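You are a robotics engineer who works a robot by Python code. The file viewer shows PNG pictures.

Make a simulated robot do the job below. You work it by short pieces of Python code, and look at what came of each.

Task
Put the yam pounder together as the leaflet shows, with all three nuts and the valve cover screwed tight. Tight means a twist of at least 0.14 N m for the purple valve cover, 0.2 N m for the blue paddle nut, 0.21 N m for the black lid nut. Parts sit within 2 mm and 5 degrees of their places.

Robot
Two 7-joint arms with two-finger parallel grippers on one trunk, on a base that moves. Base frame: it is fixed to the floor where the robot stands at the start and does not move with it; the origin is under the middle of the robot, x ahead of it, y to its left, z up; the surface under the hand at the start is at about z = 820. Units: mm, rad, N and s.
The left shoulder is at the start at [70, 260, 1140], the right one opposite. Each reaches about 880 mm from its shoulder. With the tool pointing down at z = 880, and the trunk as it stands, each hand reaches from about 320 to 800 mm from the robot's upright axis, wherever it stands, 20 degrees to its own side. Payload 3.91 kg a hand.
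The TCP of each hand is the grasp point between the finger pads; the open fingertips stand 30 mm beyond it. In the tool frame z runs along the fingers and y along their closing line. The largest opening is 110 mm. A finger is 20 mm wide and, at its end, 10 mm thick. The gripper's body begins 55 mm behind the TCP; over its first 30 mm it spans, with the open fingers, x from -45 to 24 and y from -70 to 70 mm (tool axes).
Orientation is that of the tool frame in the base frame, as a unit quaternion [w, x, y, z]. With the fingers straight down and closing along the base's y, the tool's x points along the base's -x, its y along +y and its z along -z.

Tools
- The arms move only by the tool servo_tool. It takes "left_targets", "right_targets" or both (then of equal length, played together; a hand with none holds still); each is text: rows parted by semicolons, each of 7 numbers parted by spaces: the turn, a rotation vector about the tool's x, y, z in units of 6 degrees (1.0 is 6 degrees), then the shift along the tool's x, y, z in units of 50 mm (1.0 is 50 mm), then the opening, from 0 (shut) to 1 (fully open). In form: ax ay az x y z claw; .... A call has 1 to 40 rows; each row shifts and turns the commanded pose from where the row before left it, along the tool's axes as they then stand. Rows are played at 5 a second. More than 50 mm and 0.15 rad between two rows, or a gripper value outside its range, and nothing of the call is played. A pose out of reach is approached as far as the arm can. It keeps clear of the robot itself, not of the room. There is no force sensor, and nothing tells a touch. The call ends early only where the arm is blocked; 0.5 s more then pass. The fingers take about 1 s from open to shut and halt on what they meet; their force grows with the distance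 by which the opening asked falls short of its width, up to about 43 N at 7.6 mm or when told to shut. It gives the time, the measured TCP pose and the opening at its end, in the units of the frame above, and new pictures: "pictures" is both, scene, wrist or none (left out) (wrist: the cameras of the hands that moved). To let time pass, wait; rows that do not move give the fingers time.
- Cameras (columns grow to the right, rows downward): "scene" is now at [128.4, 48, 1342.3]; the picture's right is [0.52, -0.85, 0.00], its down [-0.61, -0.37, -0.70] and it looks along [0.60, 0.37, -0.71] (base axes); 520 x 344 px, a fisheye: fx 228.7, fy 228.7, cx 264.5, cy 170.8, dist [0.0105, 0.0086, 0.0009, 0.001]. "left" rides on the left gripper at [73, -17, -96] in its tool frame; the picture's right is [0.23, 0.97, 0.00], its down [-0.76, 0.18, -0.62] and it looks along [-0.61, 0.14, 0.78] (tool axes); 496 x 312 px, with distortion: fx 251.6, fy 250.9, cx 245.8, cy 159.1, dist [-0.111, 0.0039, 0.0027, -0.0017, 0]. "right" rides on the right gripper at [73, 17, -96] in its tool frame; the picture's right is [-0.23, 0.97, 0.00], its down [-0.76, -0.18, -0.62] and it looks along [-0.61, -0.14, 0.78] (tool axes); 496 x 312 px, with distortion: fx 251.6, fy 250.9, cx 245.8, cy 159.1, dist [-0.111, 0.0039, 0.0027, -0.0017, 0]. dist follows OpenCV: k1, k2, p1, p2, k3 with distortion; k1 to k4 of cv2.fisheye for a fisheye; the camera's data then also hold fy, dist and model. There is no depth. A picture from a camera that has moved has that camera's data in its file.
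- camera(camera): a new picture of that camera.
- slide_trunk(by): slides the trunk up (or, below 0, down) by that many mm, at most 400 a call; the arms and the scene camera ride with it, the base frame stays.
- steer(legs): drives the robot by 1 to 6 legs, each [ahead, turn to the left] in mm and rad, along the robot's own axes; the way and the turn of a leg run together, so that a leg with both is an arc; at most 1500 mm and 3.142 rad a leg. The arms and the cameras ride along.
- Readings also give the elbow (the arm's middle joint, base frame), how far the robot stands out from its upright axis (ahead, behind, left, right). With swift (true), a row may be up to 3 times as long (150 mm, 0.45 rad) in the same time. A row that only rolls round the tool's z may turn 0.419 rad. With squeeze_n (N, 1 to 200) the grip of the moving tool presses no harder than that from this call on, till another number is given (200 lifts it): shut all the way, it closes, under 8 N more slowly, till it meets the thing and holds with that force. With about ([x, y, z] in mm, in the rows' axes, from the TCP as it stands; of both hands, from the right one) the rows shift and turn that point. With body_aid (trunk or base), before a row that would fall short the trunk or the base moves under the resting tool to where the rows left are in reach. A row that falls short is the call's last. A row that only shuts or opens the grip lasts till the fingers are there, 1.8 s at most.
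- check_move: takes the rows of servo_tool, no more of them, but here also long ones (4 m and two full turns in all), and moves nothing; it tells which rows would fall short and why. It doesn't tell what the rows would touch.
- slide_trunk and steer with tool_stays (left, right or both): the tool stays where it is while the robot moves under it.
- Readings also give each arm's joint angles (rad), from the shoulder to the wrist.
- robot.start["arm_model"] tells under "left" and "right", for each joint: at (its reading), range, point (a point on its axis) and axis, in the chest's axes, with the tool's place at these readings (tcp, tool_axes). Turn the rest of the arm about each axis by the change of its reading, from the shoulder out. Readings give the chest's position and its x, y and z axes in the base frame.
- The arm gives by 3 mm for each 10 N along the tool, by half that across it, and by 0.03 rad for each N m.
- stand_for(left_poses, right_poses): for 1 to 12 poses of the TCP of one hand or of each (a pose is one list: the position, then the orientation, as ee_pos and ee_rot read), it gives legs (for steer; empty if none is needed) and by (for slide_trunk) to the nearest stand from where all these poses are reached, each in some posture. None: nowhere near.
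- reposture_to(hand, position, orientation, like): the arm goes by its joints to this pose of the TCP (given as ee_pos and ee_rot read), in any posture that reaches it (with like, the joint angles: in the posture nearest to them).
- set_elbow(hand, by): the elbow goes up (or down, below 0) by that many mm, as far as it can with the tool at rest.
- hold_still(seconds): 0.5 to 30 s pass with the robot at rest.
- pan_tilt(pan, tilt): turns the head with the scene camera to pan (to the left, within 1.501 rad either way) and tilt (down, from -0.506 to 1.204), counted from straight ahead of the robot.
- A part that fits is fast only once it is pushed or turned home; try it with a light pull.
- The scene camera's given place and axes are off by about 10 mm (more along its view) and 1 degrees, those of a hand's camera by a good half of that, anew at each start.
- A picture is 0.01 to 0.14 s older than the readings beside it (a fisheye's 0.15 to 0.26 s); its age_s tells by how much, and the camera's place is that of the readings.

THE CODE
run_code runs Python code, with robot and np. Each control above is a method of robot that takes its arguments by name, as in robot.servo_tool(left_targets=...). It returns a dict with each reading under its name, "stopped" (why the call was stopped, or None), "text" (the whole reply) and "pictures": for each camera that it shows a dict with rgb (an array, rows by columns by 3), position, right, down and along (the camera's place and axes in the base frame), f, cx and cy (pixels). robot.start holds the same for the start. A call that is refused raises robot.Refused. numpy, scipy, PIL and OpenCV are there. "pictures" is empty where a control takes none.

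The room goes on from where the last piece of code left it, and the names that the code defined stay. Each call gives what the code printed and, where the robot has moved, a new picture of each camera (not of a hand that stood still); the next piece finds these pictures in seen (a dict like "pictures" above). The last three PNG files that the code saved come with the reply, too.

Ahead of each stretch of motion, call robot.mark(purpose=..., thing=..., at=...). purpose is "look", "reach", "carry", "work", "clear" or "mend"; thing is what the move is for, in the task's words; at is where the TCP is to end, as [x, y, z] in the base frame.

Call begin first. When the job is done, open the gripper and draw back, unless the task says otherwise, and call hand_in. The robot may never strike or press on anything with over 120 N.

Request:
begin()

```text
The code runs in /workdir/runs/start0.
clock: 0.0
left_ee_pos: [310.3, 482.6, 1164.9]
left_ee_rot: [-0.001, 0.0, 1.0, 0.0]
left_width: 110.3
left_joint angles: [0.169, 2.527, -0.052, 2.108, -1.098, 0.867, 2.217]
left_elbow: [48.6, 480.3, 1448.8]
right_ee_pos: [564.5, -386.0, 1154.4]
right_ee_rot: [0.001, 0.0, 1.0, -0.001]
right_width: 110.3
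right_joint angles: [2.332, -0.105, 2.096, 1.255, 1.461, 0.84, -2.559]
right_elbow: [355.7, -248.1, 1389.1]
trunk travel left (down, up): [-650.0, 290.0]
robot x, y, heading: [0.5, -0.1, -0.0]
stands out: [617.0, 284.0, 556.0, 479.0]
chest position: [1.4, 0.2, 1139.8]
chest axes: [[1.0, 0.0, -0.0001], [0.0, 1.0, -0.0001], [0.0001, 0.0001, 1.0]]
head pan, tilt: [0.55, 0.791]
at 0 s; pictures: scene, right, left
```

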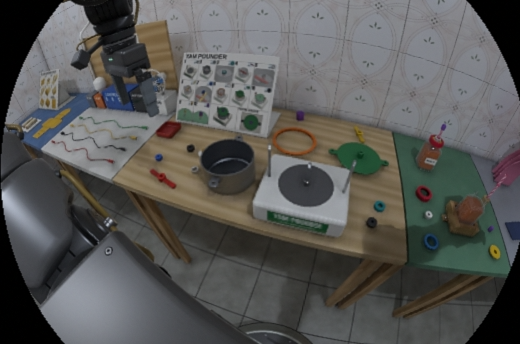

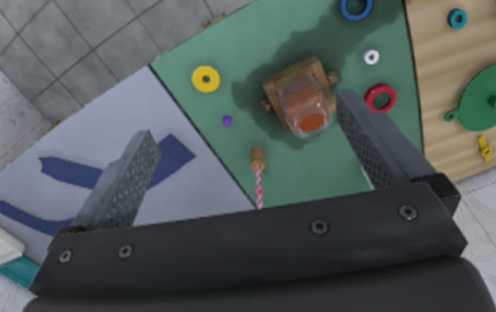

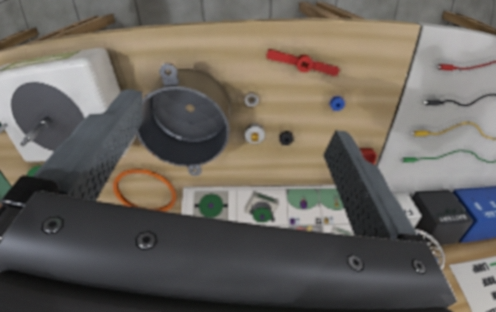

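```python
import cv2, numpy as np
from PIL import Image
print(robot.start.keys())
P=robot.start['pictures']
for k,v in P.items():
    print(k,{a:b for a,b in v.items() if a!='rgb'})
def save(img,name,s=3,box=None):
    if box is not None:
        img=img[box[1]:box[3],box[0]:box[2]]
    Image.fromarray(cv2.resize(np.ascontiguousarray(img),None,fx=s,fy=s,interpolation=cv2.INTER_CUBIC)).save(name)
save(P['scene']['rgb'],'scene.png',3)
save(P['scene']['rgb'],'leaf.png',10,(170,45,290,145))
save(P['left']['rgb'],'left.png',3)
print(robot.start['arm_model'])
print(robot.start['text'])
```

```text
dict_keys(['stopped', 'text', 'clock', 'left_ee_pos', 'left_ee_rot', 'left_width', 'left_joint angles', 'left_elbow', 'right_ee_pos', 'right_ee_rot', 'right_width', 'right_joint angles', 'right_elbow', 'trunk travel left (down, up)', 'robot x, y, heading', 'stands out', 'chest position', 'chest axes', 'head pan, tilt', 'pictures', 'arm_model'])
scene {'position': array([ 128.4,   48. , 1342.3]), 'right': array([ 0.5224, -0.8527,  0.    ]), 'down': array([-0.6061, -0.3713, -0.7034]), 'along': array([ 0.5998,  0.3674, -0.7108]), 'f': 228.7, 'cx': 264.5, 'cy': 170.8, 'fy': 228.7, 'dist': array([0.0105, 0.0086, 0.0009, 0.001 ]), 'model': 'fisheye', 'age_s': 0.245}
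right {'position': array([ 491.2, -369.1, 1249.7]), 'right': array([ 2.271e-01,  9.739e-01, -9.000e-04]), 'down': array([ 0.7606, -0.1768,  0.6247]), 'along': array([ 0.6083, -0.1425, -0.7809]), 'f': 251.6, 'cx': 245.8, 'cy': 159.1, 'fy': 250.9, 'dist': array([-0.111 ,  0.0039,  0.0027, -0.0017,  0.    ]), 'model': 'radial', 'age_s': 0.042}
left {'position': array([ 237.2,  466.5, 1259.1]), 'right': array([-0.2264,  0.9741, -0.001 ]), 'down': array([0.7612, 0.1775, 0.6239]), 'along': array([ 0.6078,  0.1405, -0.7816]), 'f': 251.6, 'cx': 245.8, 'cy': 159.1, 'fy': 250.9, 'dist': array([-0.111 ,  0.0039,  0.0027, -0.0017,  0.    ]), 'model': 'radial', 'age_s': 0.051}
{'left': {'at': [0.16912, 2.52759, -0.05201, 2.10923, -1.09834, 0.86743, 2.21727], 'range': [[-1.15192, 2.96706], [-0.40143, 2.56563], [-2.56563, 2.56563], [0.03491, 2.51327], [-1.46608, 1.46608], [-2.00713, 2.00713], [-3.00197, 3.00197]], 'point': [[69.8, 187.7, 0.1], [69.8, 260.0, 0.1], [54.2, 325.4, 91.6], [48.4, 479.4, 309.3], [274.0, 435.3, 264.7], [309.6, 482.5, 214.6], [309.6, 482.5, 159.6]], 'axis': [[0.0, -1.0, -0.0001], [0.9857, 0.0, 0.1685], [0.1377, -0.5761, -0.8057], [0.0457, 0.8163, -0.5758], [-0.389, -0.5164, -0.7629], [-0.7985, 0.602, -0.0003], [-0.0004, 0.0, 1.0]], 'slides': [False, False, False, False, False, False, False], 'tcp': [309.7, 482.5, 24.6], 'tool_axes': [[-1.0, -0.0004, -0.0004], [-0.0004, 1.0, 0.0], [0.0004, 0.0, -1.0]]}, 'right': {'at': [2.33159, -0.10507, 2.09579, 1.25419, 1.45997, 0.8395, -2.55953], 'range': [[-1.15192, 2.96706], [-0.40143, 2.56563], [-2.56563, 2.56563], [0.03491, 2.51327], [-1.46608, 1.46608], [-2.00713, 2.00713], [-3.00197, 3.00197]], 'point': [[69.8, -187.9, 0.1], [69.8, -260.3, 0.1], [151.6, -248.4, 77.9], [355.1, -247.3, 250.3], [515.1, -418.1, 256.7], [563.4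, -386.4, 205.0], [563.6, -386.4, 150.0]], 'axis': [[0.0, -1.0, -0.0001], [0.6896, 0.0001, -0.7242], [0.7202, 0.1048, 0.6858], [0.5587, 0.4985, -0.6628], [0.5563, 0.3675, 0.7453], [-0.5496, 0.8354, -0.0017], [0.0022, -0.0006, -1.0]], 'slides': [False, False, False, False, False, False, False], 'tcp': [563.9, -386.5, 15.0], 'tool_axes': [[-1.0, 0.0002, -0.0022], [0.0002, 1.0, -0.0006], [0.0022, -0.0006, -1.0]]}}
clock: 0.0
left_ee_pos: [310.3, 482.6, 1164.9]
left_ee_rot: [-0.001, 0.0, 1.0, 0.0]
left_width: 110.3
left_joint angles: [0.169, 2.527, -0.052, 2.108, -1.098, 0.867, 2.217]
left_elbow: [48.6, 480.3, 1448.8]
right_ee_pos: [564.5, -386.0, 1154.4]
right_ee_rot: [0.001, 0.0, 1.0, -0.001]
right_width: 110.3
right_joint angles: [2.332, -0.105, 2.096, 1.255, 1.461, 0.84, -2.559]
right_elbow: [355.7, -248.1, 1389.1]
trunk travel left (down, up): [-650.0, 290.0]
robot x, y, heading: [0.5, -0.1, -0.0]
stands out: [617.0, 284.0, 556.0, 479.0]
chest position: [1.4, 0.2, 1139.8]
chest axes: [[1.0, 0.0, -0.0001], [0.0, 1.0, -0.0001], [0.0001, 0.0001, 1.0]]
head pan, tilt: [0.55, 0.791]
at 0 s; pictures: scene.png, leaf.png, left.png
```

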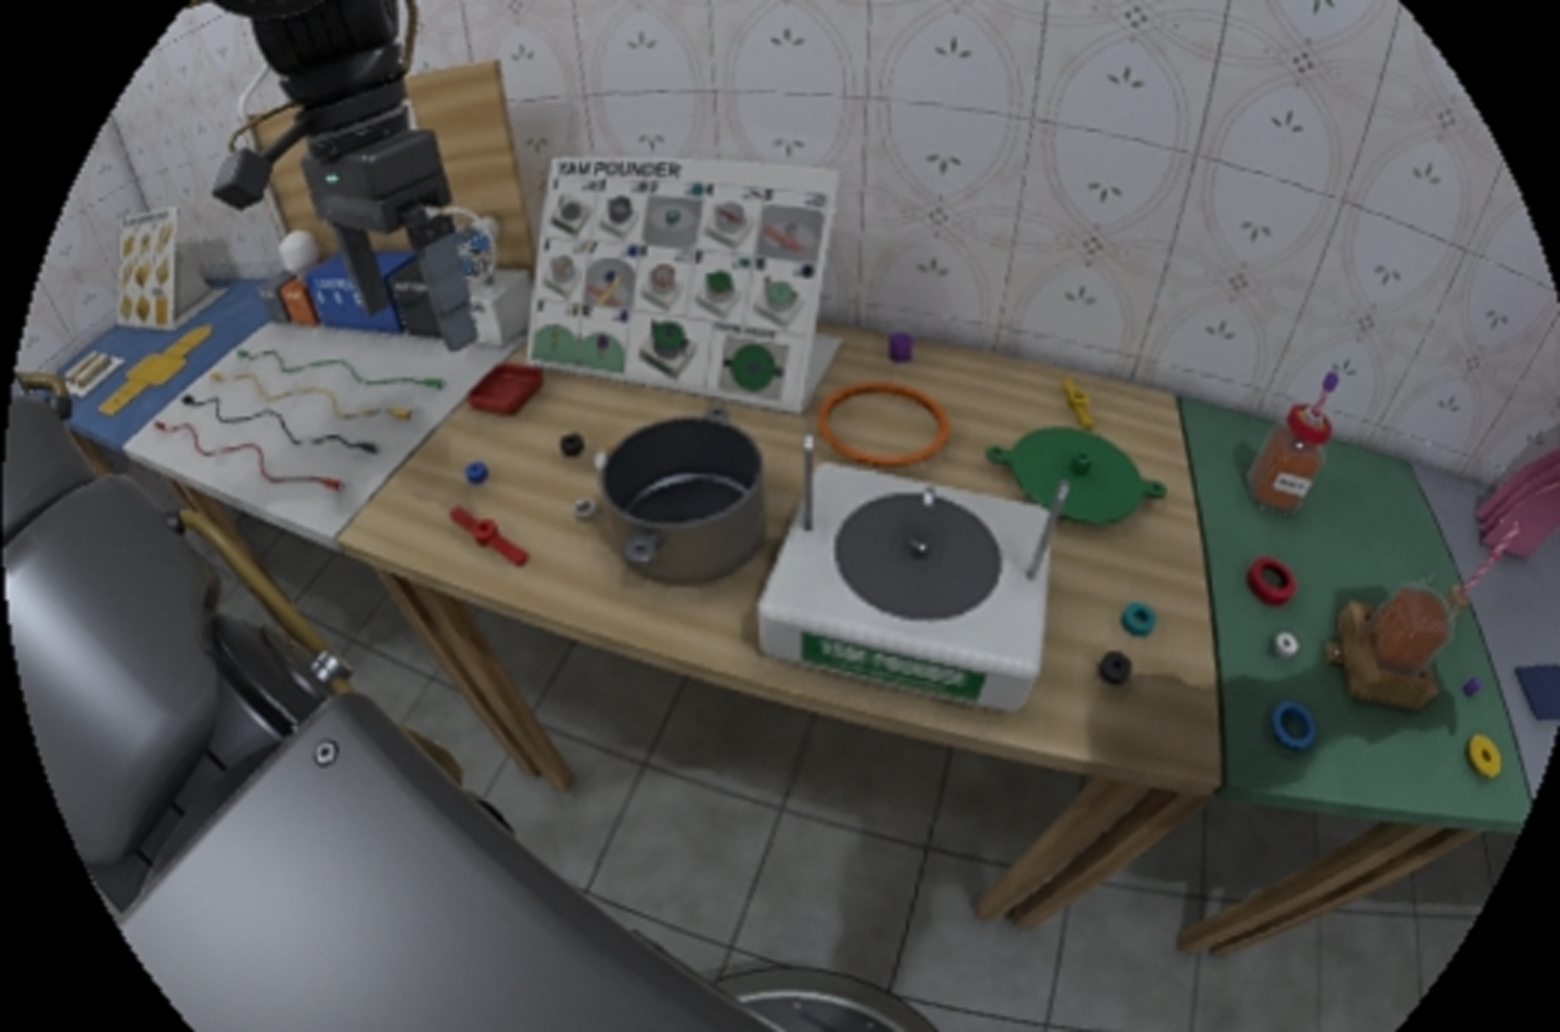

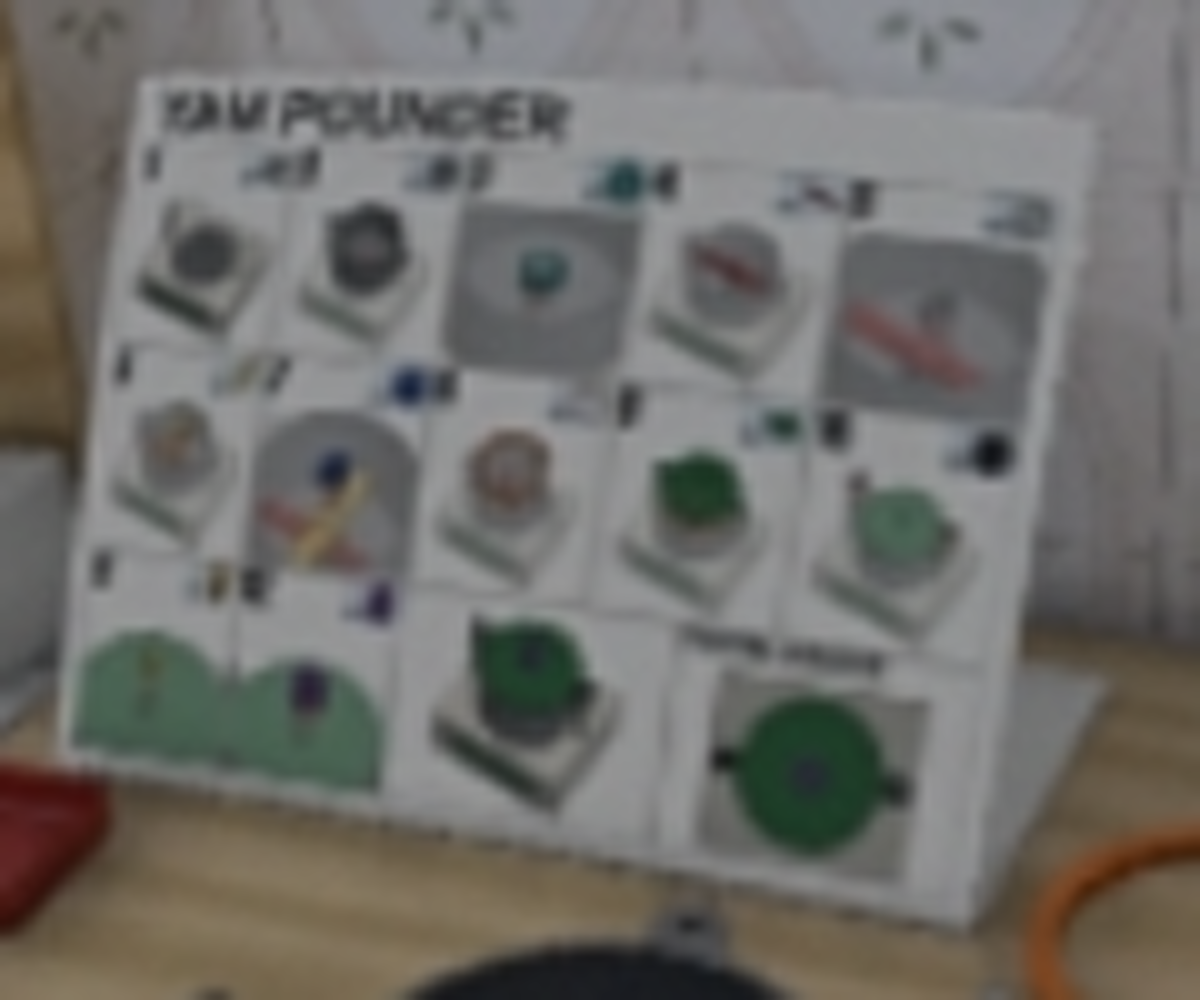

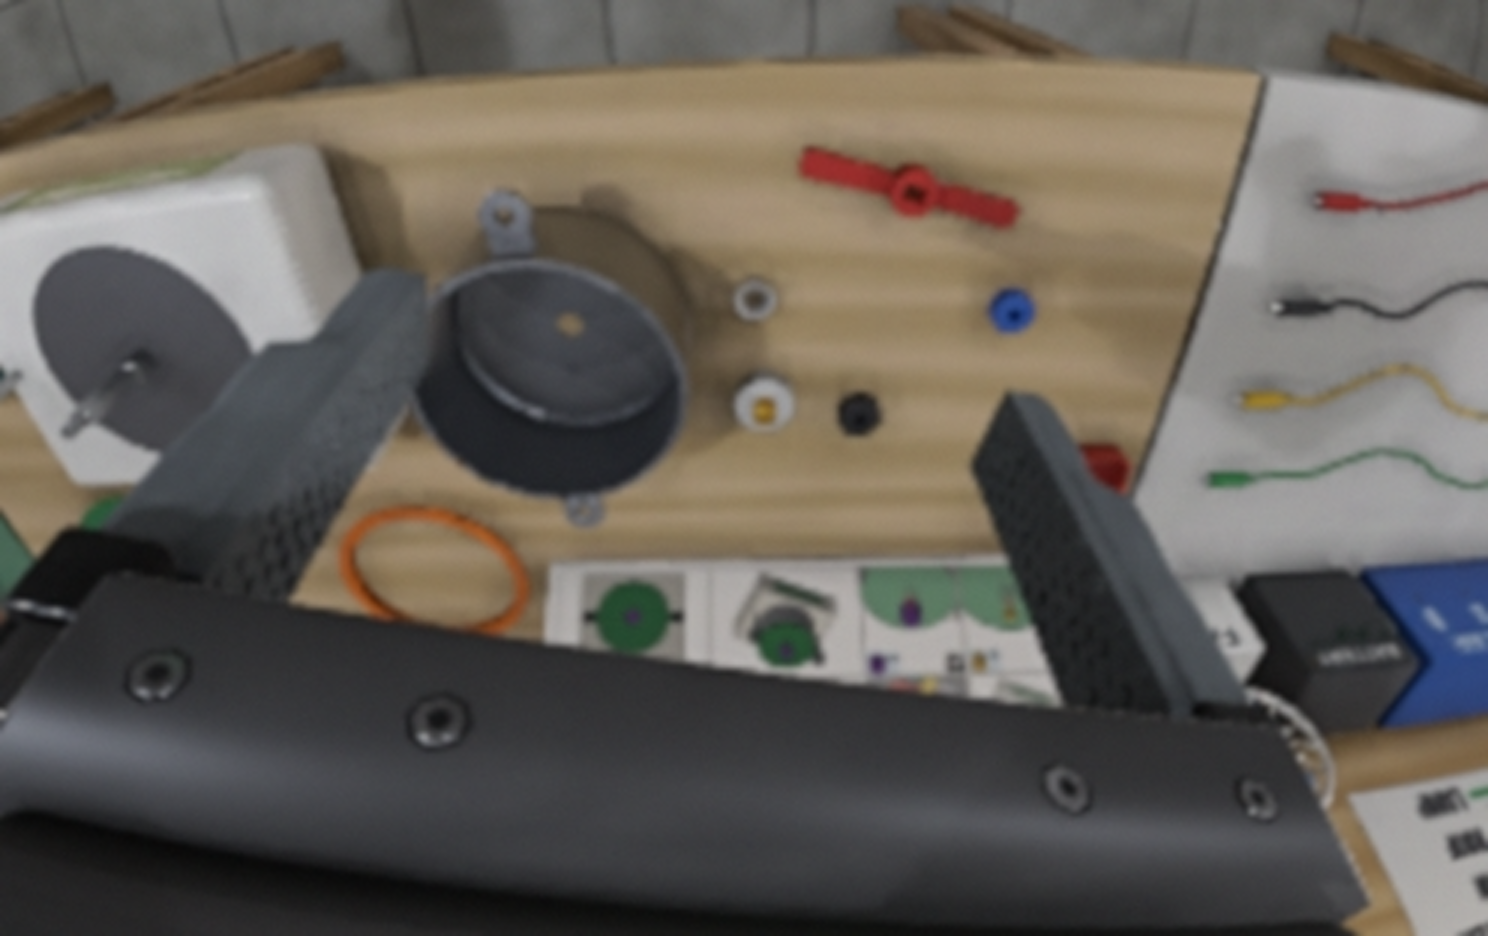

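```python
from scipy.spatial.transform import Rotation as Rot
import pickle
def camR(c):
    R=np.stack([c['right'],c['down'],c['along']],1)
    u,s,vt=np.linalg.svd(R); return u@vt
def proj(c,X):
    X=np.asarray(X,float); sh=X.shape[:-1]
    p=(X.reshape(-1,3)-c['position'])@camR(c)
    d=c['dist']
    if c['model']=='fisheye':
        r=np.hypot(p[:,0],p[:,1]); th=np.arctan2(r,p[:,2])
        td=th*(1+d[0]*th**2+d[1]*th**4+d[2]*th**6+d[3]*th**8)
        x=p[:,0]/np.maximum(r,1e-9)*td; y=p[:,1]/np.maximum(r,1e-9)*td
    else:
        z=np.maximum(p[:,2],1e-6)
        a=p[:,0]/z; b=p[:,1]/z; r2=a*a+b*b
        k=1+d[0]*r2+d[1]*r2*r2+d[4]*r2**3
        x=a*k+2*d[2]*a*b+d[3]*(r2+2*a*a); y=b*k+d[2]*(r2+2*b*b)+2*d[3]*a*b
        bad=r2>3.2
        x[bad]=1e3;y[bad]=1e3
    return np.stack([c['f']*x+c['cx'],c['fy']*y+c['cy']],-1).reshape(sh+(2,))
def ray(c,uv):
    uv=np.asarray(uv,float).reshape(-1,2)
    x=(uv[:,0]-c['cx'])/c['f']; y=(uv[:,1]-c['cy'])/c['fy']; d=c['dist']
    if c['model']=='fisheye':
        td=np.hypot(x,y); th=td.copy()
        for _ in range(30): th=td/(1+d[0]*th**2+d[1]*th**4+d[2]*th**6+d[3]*th**8)
        v=np.stack([x/np.maximum(td,1e-9)*np.sin(th),y/np.maximum(td,1e-9)*np.sin(th),np.cos(th)],1)
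    else:
        a=x.copy();b=y.copy()
        for _ in range(60):
            r2=a*a+b*b;k=1+d[0]*r2+d[1]*r2*r2+d[4]*r2**3
            a,b=(x-(2*d[2]*a*b+d[3]*(r2+2*a*a)))/k,(y-(d[2]*(r2+2*b*b)+2*d[3]*a*b))/k
        v=np.stack([a,b,np.ones_like(a)],1); v/=np.linalg.norm(v,axis=1,keepdims=True)
    return v@camR(c).T
def onz(c,uv,z):
    v=ray(c,uv); t=(z-c['position'][2])/v[:,2]
    return np.squeeze(c['position']+v*t[:,None])
def tri(obs):
    A=np.zeros((3,3));b=np.zeros(3)
    for c,uv in obs:
        v=ray(c,uv)[0];M=np.eye(3)-np.outer(v,v);A+=M;b+=M@c['position']
    X=np.linalg.solve(A,b)
    return X,[np.round(proj(c,X)-uv,1) for c,uv in obs]
def ortho(c,z,xr,yr,s=1.5,grid=50):
    # picture: up = +x, left = +y
    xs=np.arange(xr[1],xr[0],-1/s); ys=np.arange(yr[1],yr[0],-1/s)
    X,Y=np.meshgrid(xs,ys,indexing='ij')
    uv=proj(c,np.stack([X,Y,np.full_like(X,z)],-1)).astype(np.float32)
    im=cv2.remap(c['rgb'],uv[...,0],uv[...,1],cv2.INTER_CUBIC)
    if grid:
        o=im.copy()
        for x in range(int(np.ceil(xr[0]/grid)*grid),int(xr[1]),grid):
            r=int(round((xr[1]-x)*s)); cv2.line(o,(0,r),(im.shape[1],r),(255,255,255),1)
        for y in range(int(np.ceil(yr[0]/grid)*grid),int(yr[1]),grid):
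            r=int(round((yr[1]-y)*s)); cv2.line(o,(r,0),(r,im.shape[0]),(255,255,255),1)
        im=cv2.addWeighted(im,0.75,o,0.25,0)
        for x in range(int(np.ceil(xr[0]/grid)*grid),int(xr[1]),grid):
            r=int(round((xr[1]-x)*s)); cv2.putText(im,str(x),(0,r-2),0,0.4,(255,255,0),1)
        for y in range(int(np.ceil(yr[0]/grid)*grid),int(yr[1]),grid):
            r=int(round((yr[1]-y)*s)); cv2.putText(im,str(y),(r+2,10),0,0.4,(255,255,0),1)
    return im
S0=P['scene'];L0=P['left'];R0=P['right']
Image.fromarray(ortho(S0,820,(200,900),(-350,800),1.3)).save('o1.png')
Image.fromarray(ortho(L0,820,(200,900),(-350,800),1.3)).save('o2.png')
Image.fromarray(ortho(R0,820,(200,900),(-350,800),1.3)).save('o3.png')
```

```text
at 0 s; pictures: o1.png, o2.png, o3.png
```

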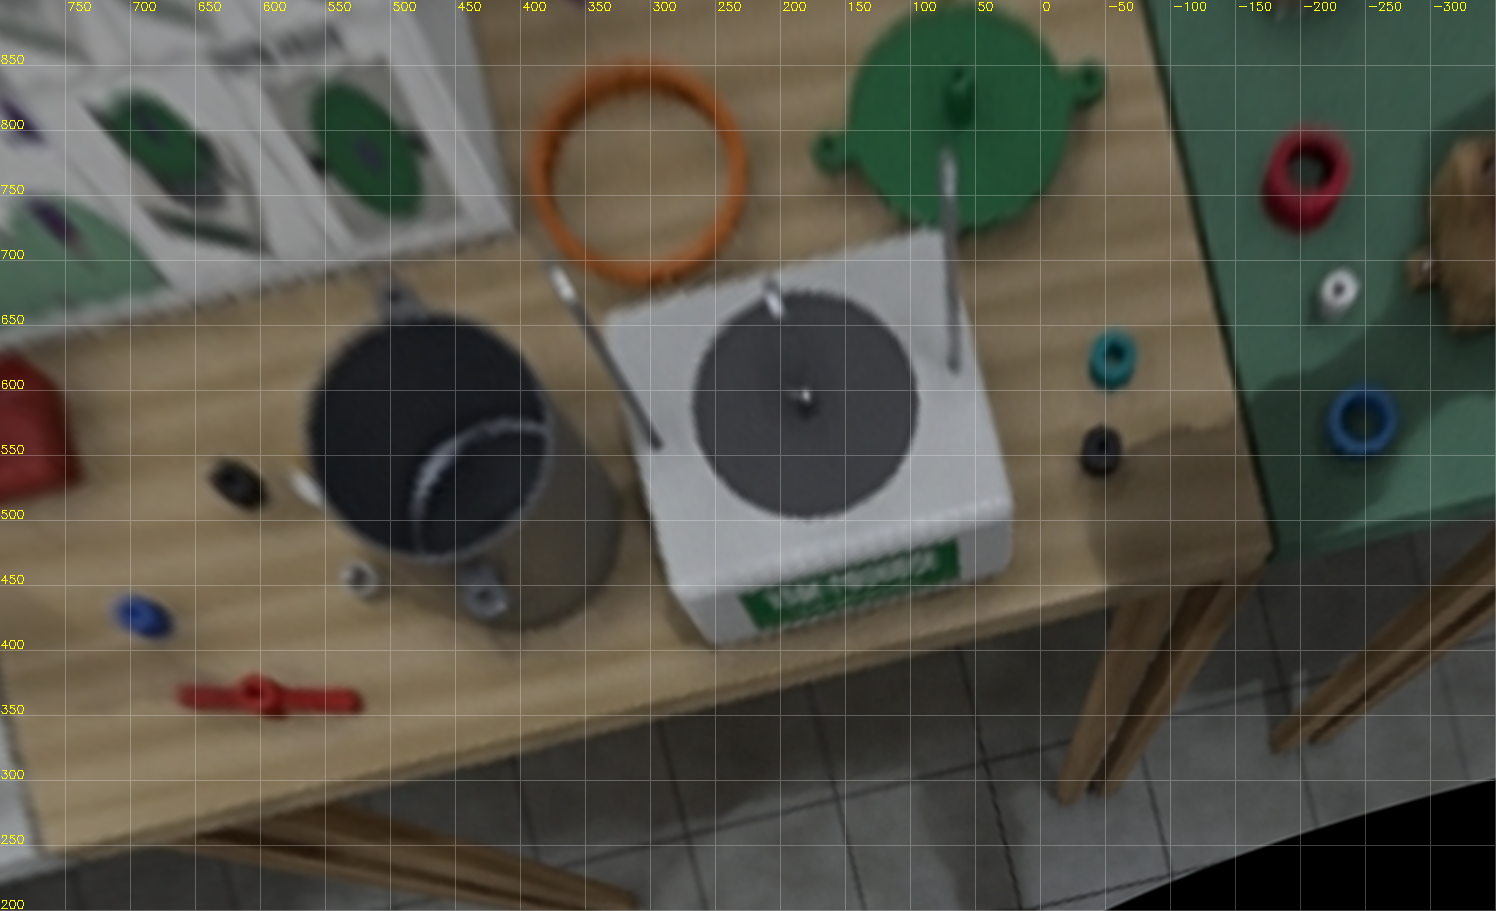

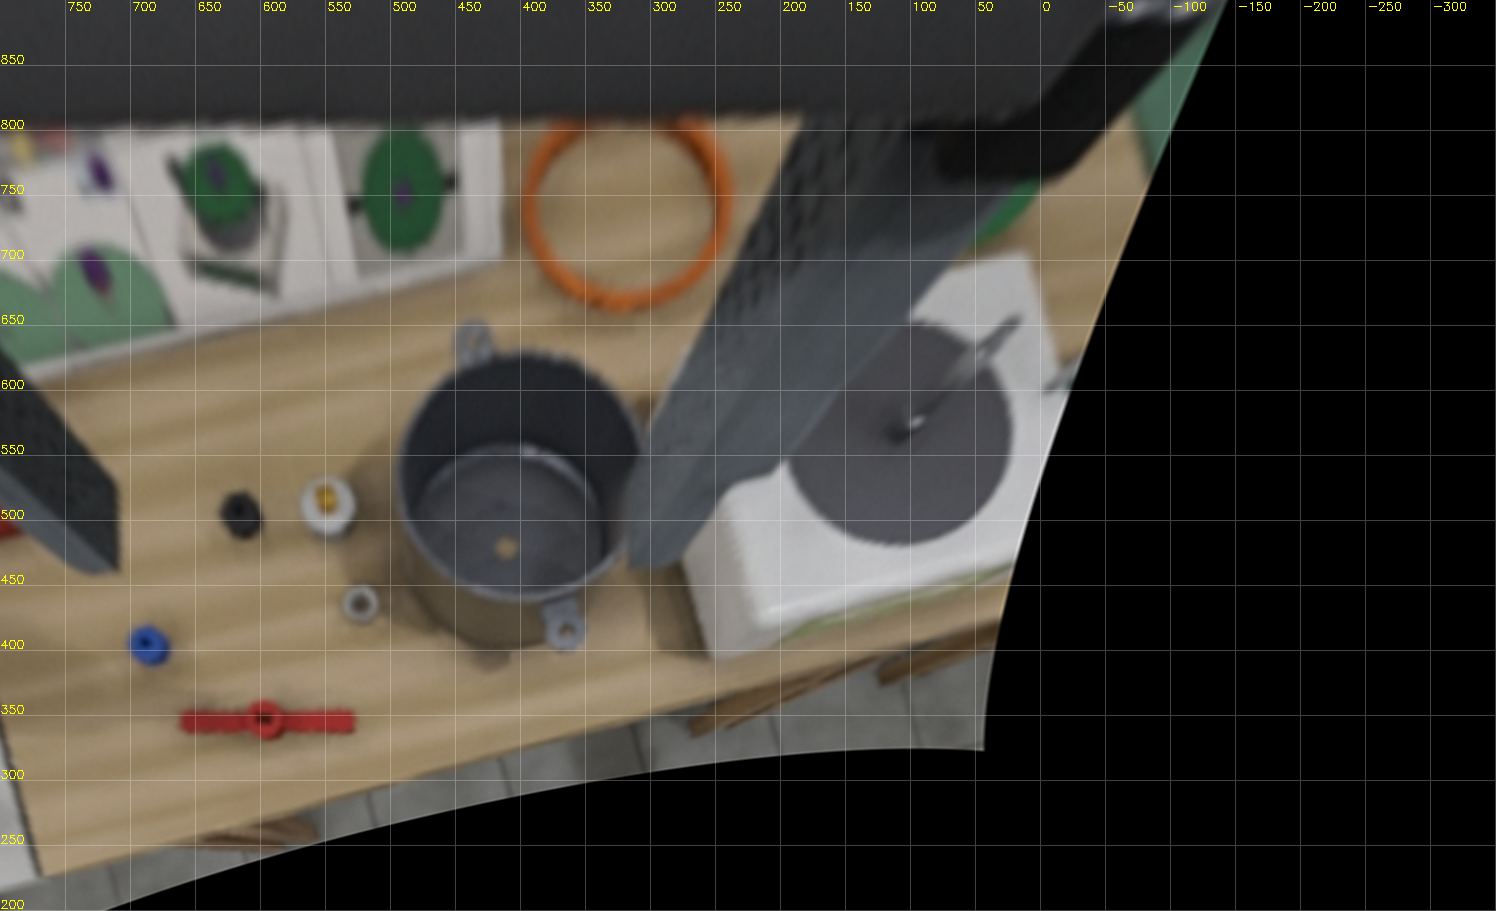

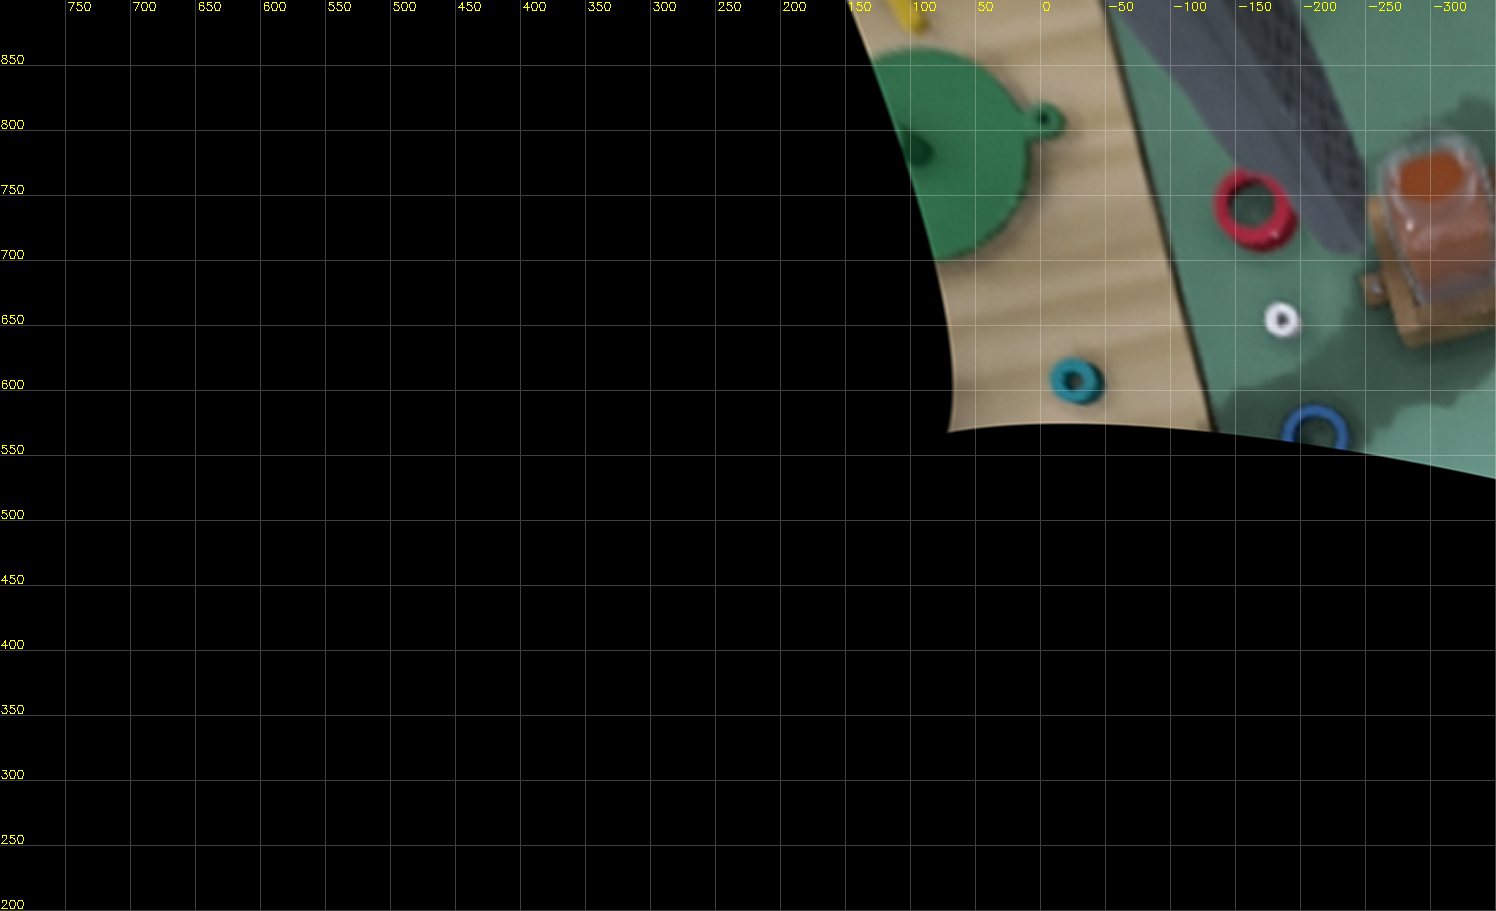

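```python
save(S0['rgb'],'a.png',8,(190,125,370,245))
save(L0['rgb'],'b.png',6,(0,40,250,200))
save(S0['rgb'],'c.png',8,(260,100,410,240))
c2=robot.camera(camera='scene')
print(c2.keys()); 
d=c2['pictures']['scene']['rgb'].astype(float)-S0['rgb']
print(d.std(), np.abs(d).max(), c2['clock'] if 'clock' in c2 else None)
print(c2['text'])
```

```text
dict_keys(['stopped', 'text', 'taken', 'pictures'])
1.0620705133220034 5.0 None
taken
at 0 s; pictures: a.png, b.png, c.png
```

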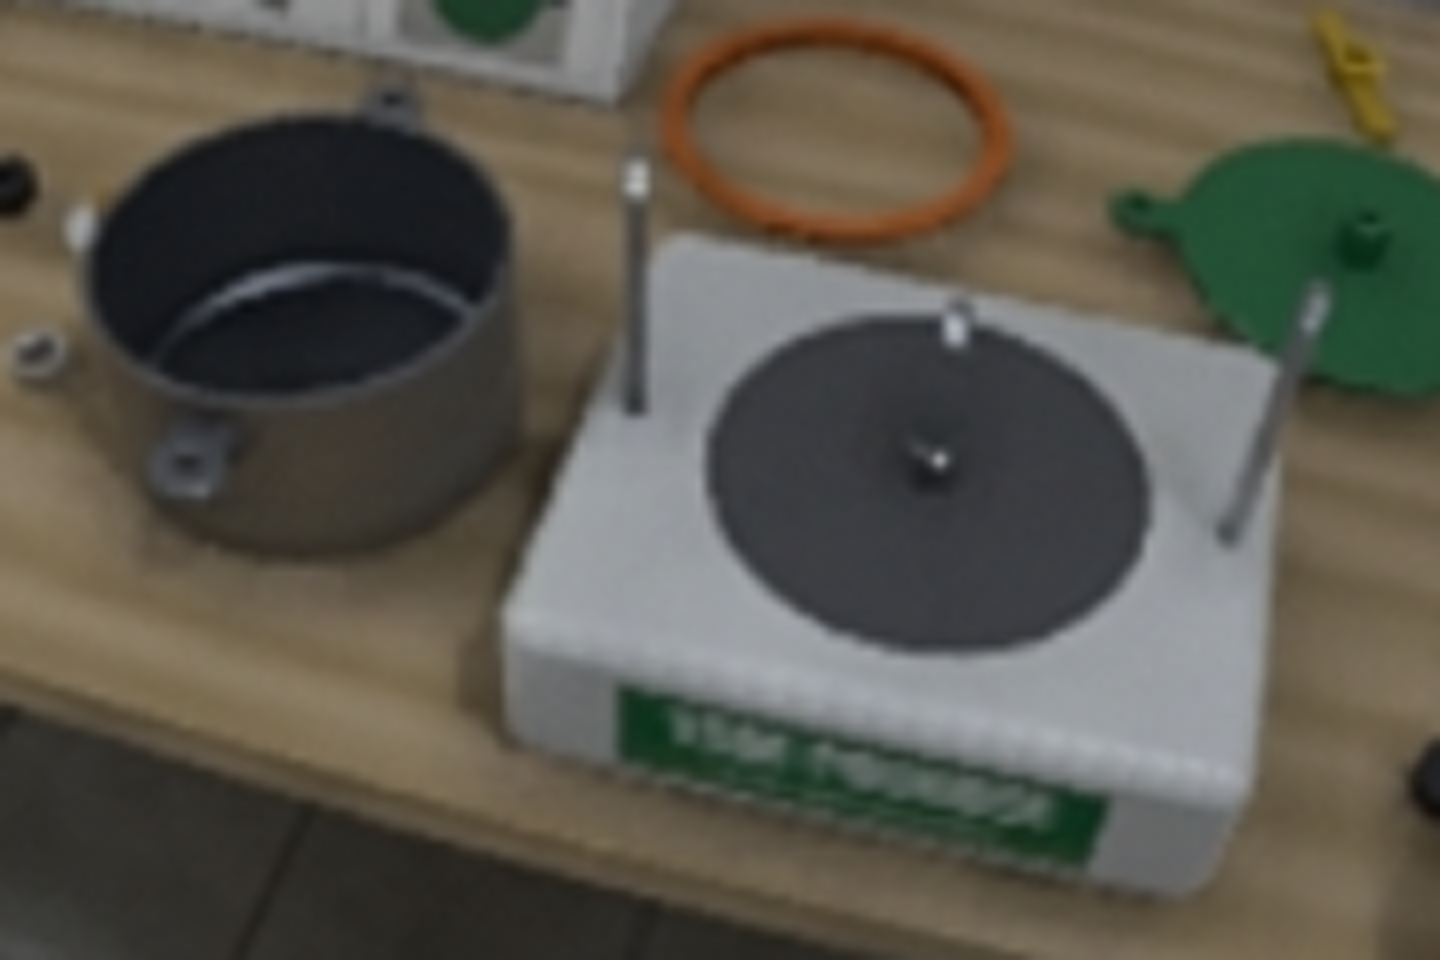

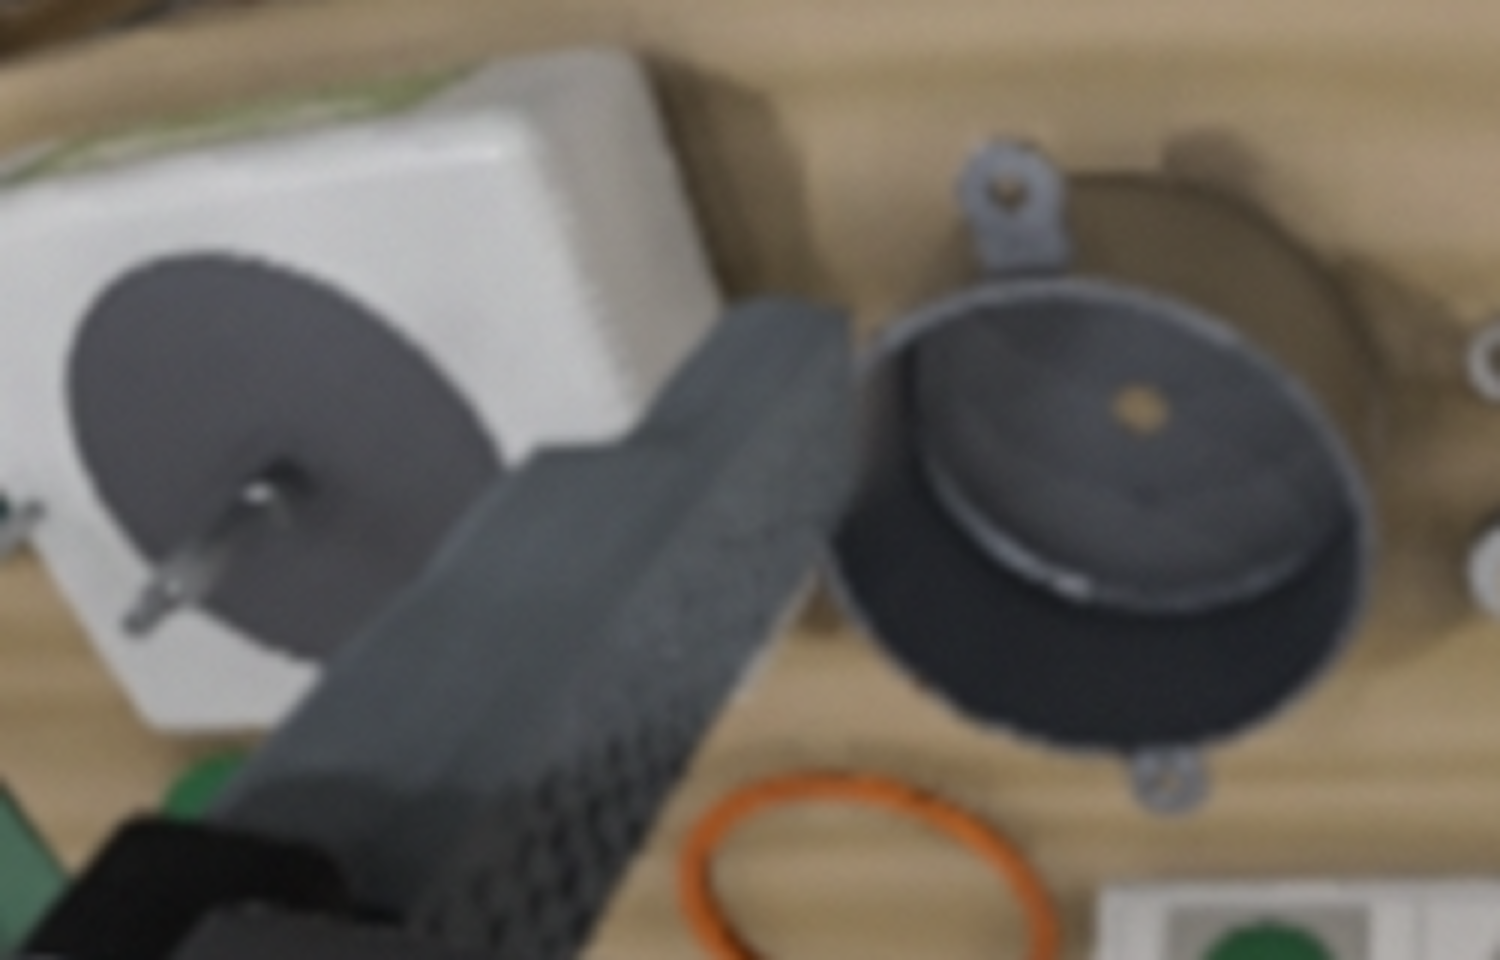

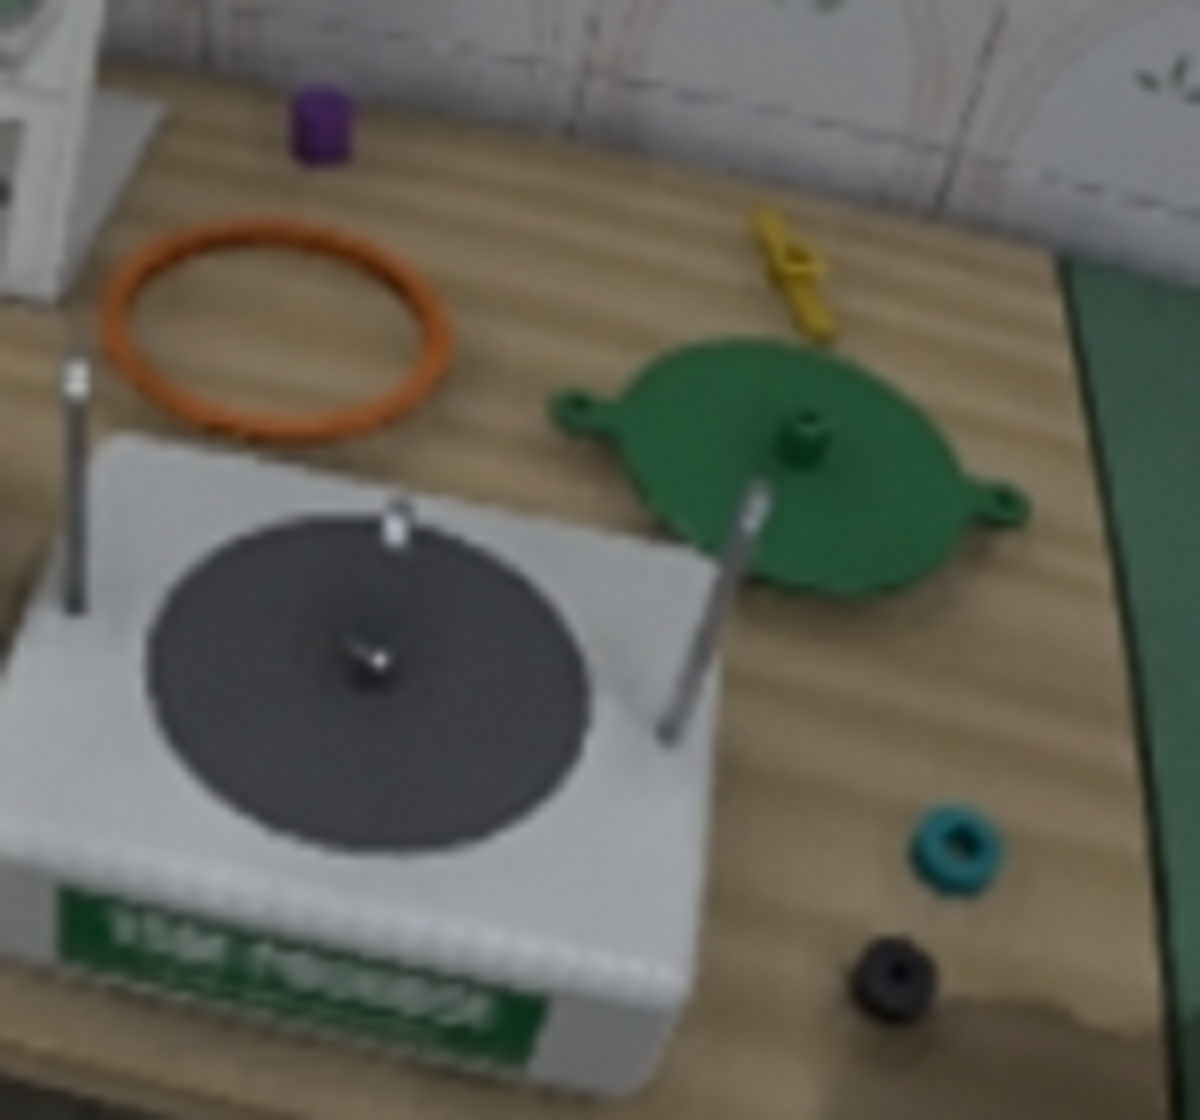

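```python
def cp(x,y,s,o): return np.array([(x+0.5)/s-0.5+o[0],(y+0.5)/s-0.5+o[1]])
A=lambda x,y:cp(x,y,8,(190,125)); B=lambda x,y:cp(x,y,6,(0,40)); C=lambda x,y:cp(x,y,8,(260,100)); T3=lambda x,y:cp(x,y,3,(0,0))
for n,a,b in [('ear near',A(187,464),B(1008,190)),('ear far',A(393,100),B(1168,780)),('shaft top',A(960,303),B(135,625)),('shaft foot',A(930,475),B(283,475)),('stud R foot',A(1226,540),B(35,512)),
  ('blue',T3(477,469),T3(1014,314)),('red',T3(485,530),T3(915,194)),('spacer',T3(584,508),T3(755,300)),('leaf BR',T3(802,412),T3(549,565))]:
    print(n,*[np.round(x,1) for x in tri([(S0,a),(L0,b)])])
for n,p,z in [('studL',A(635,412),875),('studR',A(1226,540),875),('shaft',A(930,475),875),('purple',C(322,150),820),('yellow',C(797,265),830),('wall1',C(100,70),820),('wall2',C(1060,250),820)]:
    print(n,np.round(onz(S0,p,z)))
AM=robot.start['arm_model']
def fk(h,q,full=False):
    m=AM[h];R=np.eye(3);t=np.zeros(3);pts=[];axs=[]
    for i in range(7):
        a=np.array(m['axis'][i]);a=a/np.linalg.norm(a);p=np.array(m['point'][i])
        pts.append(R@p+t);axs.append(R@a)
        Ri=Rot.from_rotvec(a*(q[i]-m['at'][i])).as_matrix()
        t=R@(p-Ri@p)+t;R=R@Ri
    T=R@np.array(m['tcp'])+t;RT=R@np.array(m['tool_axes']).T
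    return (T,RT,np.array(pts),np.array(axs)) if full else (T,RT)
for h in ('left','right'):
    T,RT,pts,axs=fk(h,np.zeros(7),True);print(h,np.round(T),np.round(RT,2));print(np.round(pts));print(np.round(axs,2))
```

```text
ear near [394.  378.2 887.2] [[-1.5  1.8]
 [-1.4  4. ]]
ear far [593.6 438.8 881.6] [[-1.4  2.7]
 [-1.4  4.7]]
shaft top [522.3 163.7 964. ] [[-0.9  1.9]
 [-1.   3.1]]
shaft foot [519.4 162.  890. ] [[-0.8  1.5]
 [-0.8  2.5]]
stud R foot [549.3  63.9 888.2] [[-0.4  0.8]
 [-0.4  1.2]]
blue [413.  682.2 828.9] [[-2.3  1.9]
 [-3.1  4.9]]
red [354.7 594.2 825.7] [[-2.   1.5]
 [-2.6  4.3]]
spacer [445.1 521.9 819.1] [[-1.6  1.8]
 [-1.7  4. ]]
leaf BR [732.  410.7 805. ] [[-0.9  2. ]
 [-0.9  3.2]]
studL [511. 268. 875.]
studR [565.  64. 875.]
shaft [539. 166. 875.]
purple [919. 354. 820.]
yellow [950.  97. 830.]
wall1 [929. 498. 820.]
wall2 [1084.  -38.  820.]
left [  70.  260. -878.] [[-1.  0.  0.]
 [ 0.  1.  0.]
 [-0.  0. -1.]]
[[  70.  188.    0.]
 [  70.  260.    0.]
 [  70.  260. -113.]
 [ 101.  260. -378.]
 [  70.  260. -610.]
 [  70.  260. -688.]
 [  70.  260. -743.]]
[[ 0. -1. -0.]
 [ 1.  0.  0.]
 [-0. -0.  1.]
 [ 0. -1. -0.]
 [ 1.  0.  0.]
 [ 0. -1. -0.]
 [-0. -0.  1.]]
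right [  70. -260. -878.] [[-1.  0.  0.]
 [ 0.  1.  0.]
 [-0.  0. -1.]]
[[  70. -188.    0.]
 [  70. -260.    0.]
 [  70. -260. -113.]
 [ 101. -260. -378.]
 [  70. -260. -610.]
 [  70. -260. -688.]
 [  70. -260. -743.]]
[[ 0. -1. -0.]
 [-1.  0. -0.]
 [ 0.  0. -1.]
 [ 0. -1. -0.]
 [-1. -0. -0.]
 [ 0. -1. -0.]
 [ 0.  0. -1.]]
at 0 s; pictures: none, as the robot has not moved
```

```python
def q2R(q): return Rot.from_quat([q[1],q[2],q[3],q[0]]).as_matrix()
def R2q(R):
    q=Rot.from_matrix(R).as_quat(); return [q[3],q[0],q[1],q[2]]
RD=np.diag([-1.,1,-1])
def Rz(d): return Rot.from_euler('z',d,degrees=True).as_matrix()
def down(yaw,pitch=0,roll=0):
    # yaw 0: camera on the robot's side, looking ahead; pitch>0 tips the fingers away from the camera side (forward)
    return Rz(yaw)@Rot.from_euler('y',-pitch,degrees=True).as_matrix()@Rot.from_euler('x',roll,degrees=True).as_matrix()@RD
def yawof(R): return np.degrees(np.arctan2(-R[1,0],-R[0,0]))
def rowstr(p0,Ra,p1,Rb,g):
    w=Rot.from_matrix(Ra.T@Rb).as_rotvec()/np.radians(6); t=Ra.T@(np.asarray(p1)-p0)/50
    return ' '.join('%.5f'%x for x in list(w)+list(t)+[g])
st=robot.start
pl=np.array(st['left_ee_pos']);Rl=q2R(st['left_ee_rot'])
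r=robot.check_move(left_targets=rowstr(pl,Rl,[400,100,950],down(-30),1))
print(r)
r=robot.check_move(left_targets=rowstr(pl,Rl,[900,350,850],down(-30),1))
print(r)
r=robot.stand_for(left_poses=[[478,410,900]+R2q(down(14)),[535,165,980]+R2q(down(14)),[345,595,850]+R2q(down(0))],right_poses=[[920,100,850]+R2q(down(14)),[535,165,980]+R2q(down(14)),[900,350,850]+R2q(down(30))])
print(r)
```

```text
{'stopped': None, 'text': 'left hand would fall short: row 1 (row 1: joint 2, 7 at its end (1 is at the shoulder); short by 132.0 mm and 0.157 rad; another posture of the arm reaches the last pose; with body_aid the robot looks for a place from which the rows are in reach)', 'left hand would fall short': 'row 1 (row 1: joint 2, 7 at its end (1 is at the shoulder); short by 132.0 mm and 0.157 rad; another posture of the arm reaches the last pose; with body_aid the robot looks for a place from which the rows are in reach)', 'pictures': {}}
{'stopped': None, 'text': 'left hand would fall short: row 1 (row 1: joint 1, 2, 5 at its end (1 is at the shoulder); short by 326.0 mm and 0.244 rad; no clear posture reaches the last pose from here; it does with the base 200.0 mm ahead and 0.0 to the left and the trunk moved by -150.0; with body_aid the robot looks for a place from which the rows are in reach)', 'left hand would fall short': 'row 1 (row 1: joint 1, 2, 5 at its end (1 is at the shoulder); short by 326.0 mm and 0.244 rad; no clear posture reaches the last pose from here; it does with the base 200.0 mm ahead and 0.0 to the left and the trunk moved by -150.0; with body_aid the robot looks for a place from which the rows are in reach)', 'pictures': {}}
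{'stopped': None, 'text': 'legs: None\nby: None', 'legs': None, 'by': None, 'pictures': {}}
at 0 s; pictures: scene
```

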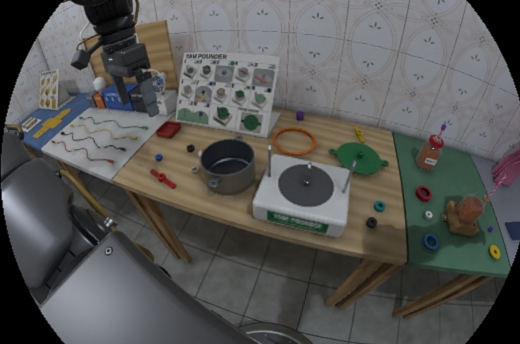

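```python
from scipy.optimize import least_squares
LIM={h:np.array(AM[h]['range']) for h in AM}
def ik_family(h,T,zdir=(0,0,-1),n=72):
    """closed-form-ish: sweep the j6-axis direction; returns list of (q(0..5), yaw at q7=0, elbow, margin). T in chest frame"""
    sg=1 if h=='left' else -1
    out=[]
    z=np.array(zdir,float);W6=np.array(T)-190*z;Sh=np.array([70,260*sg,0.])
    e1=np.cross(z,[0,1,0]);e1/=np.linalg.norm(e1);e2=np.cross(z,e1)
    rng=np.random.default_rng(0)
    def res(q,a6):
        Tt,RT,pts,axs=fk(h,np.r_[q,0],True)
        return np.r_[(Tt-T)/200,RT[:,2]-z,axs[5]-a6]
    return res
def jac(h,q):
    T,RT,pts,axs=fk(h,q,True)
    J=np.vstack([np.cross(axs,T-pts).T/300,axs.T]);return T,RT,J,pts
def ik(h,T,R,q0,it=80,center=0.0):
    q=np.array(q0,float);lo,hi=LIM[h].T
    for k in range(it):
        Tt,RT,J,pts=jac(h,q)
        e=np.r_[(T-Tt)/300,Rot.from_matrix(R@RT.T).as_rotvec()]
        if np.abs(e).max()<1e-4 and not center: break
        Jp=J.T@np.linalg.inv(J@J.T+1e-4*np.eye(6))
        dq=Jp@e
        if center and k<it-10:
            g=1/np.maximum(q-lo,0.02)**2-1/np.maximum(hi-q,0.02)**2; g[6]=0
            dn=(np.eye(7)-Jp@J)@g*center; dq=dq+dn/max(1,np.abs(dn).max()/0.05)
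        dq/=max(1,np.abs(dq).max()/0.3)
        q=np.clip(q+dq,lo,hi)
    Tt,RT,J,pts=jac(h,q)
    e=np.r_[(T-Tt)/300,Rot.from_matrix(R@RT.T).as_rotvec()]
    return q,np.abs(e).max(),pts
def sols(h,T,R,n=14):
    rng=np.random.default_rng(1);lo,hi=LIM[h].T;out=[]
    for i in range(n):
        q,e,pts=ik(h,np.array(T,float),R,lo+(hi-lo)*(0.15+0.7*rng.random(7)),it=70,center=0.02)
        if e<2e-3 and not any(np.abs(q-o[0]).max()<0.4 for o in out):
            out.append((q,np.minimum(q-lo,hi-q)[:6].min(),pts[3]))
    return sorted(out,key=lambda o:-o[1])
import time;t=time.time()
for h,T in [('left',[410,390,-240]),('left',[525,165,-160]),('left',[380,-100,-160]),('left',[345,595,-290]),('right',[525,165,-160]),('right',[380,-100,-160]),('right',[605,-30,-290])]:
    print(h,T)
    for q,m,e in sols(h,T,down(0)): print('   ',np.round(q,2),round(m,2),np.round(e))
print(time.time()-t)
```

```text
left [410, 390, -240]
    [-0.81  2.29  0.5   2.21 -0.94  0.13  2.71] 0.28 [278. 535. 159.]
    [ 2.12  1.   -2.26  2.2  -1.23  0.11  2.69] 0.23 [271. 566. 100.]
    [ 2.13 -0.19  2.28  2.21  0.79  0.14  2.84] 0.22 [399. 213. 184.]
left [525, 165, -160]
    [ 2.14  0.32 -2.15  1.79 -1.08  0.45  3.  ] 0.38 [389. 353. 184.]
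left [380, -100, -160]
    [ 2.12 -0.26 -1.81  1.74 -1.09  0.46 -2.66] 0.14 [378. 133. 182.]
left [345, 595, -290]
    [-0.42  1.99 -0.19  1.9  -0.85  0.17  2.02] 0.58 [158. 608. 123.]
    [2.14 0.45 2.25 1.92 0.55 0.21 2.42] 0.32 [359. 445. 162.]
    [-0.41  1.73  0.14  1.87 -1.26  0.06  1.92] 0.21 [124. 633.  46.]
    [ 2.3   1.51 -2.44  1.84 -1.43  0.    1.89] 0.04 [117. 637.  11.]
right [525, 165, -160]
right [380, -100, -160]
right [605, -30, -290]
    [ 1.75 -0.11 -2.15  1.09 -1.11  0.43  2.82] 0.29 [ 440. -193.   52.]
8.737879991531372
at 0 s; pictures: none, as the robot has not moved
```

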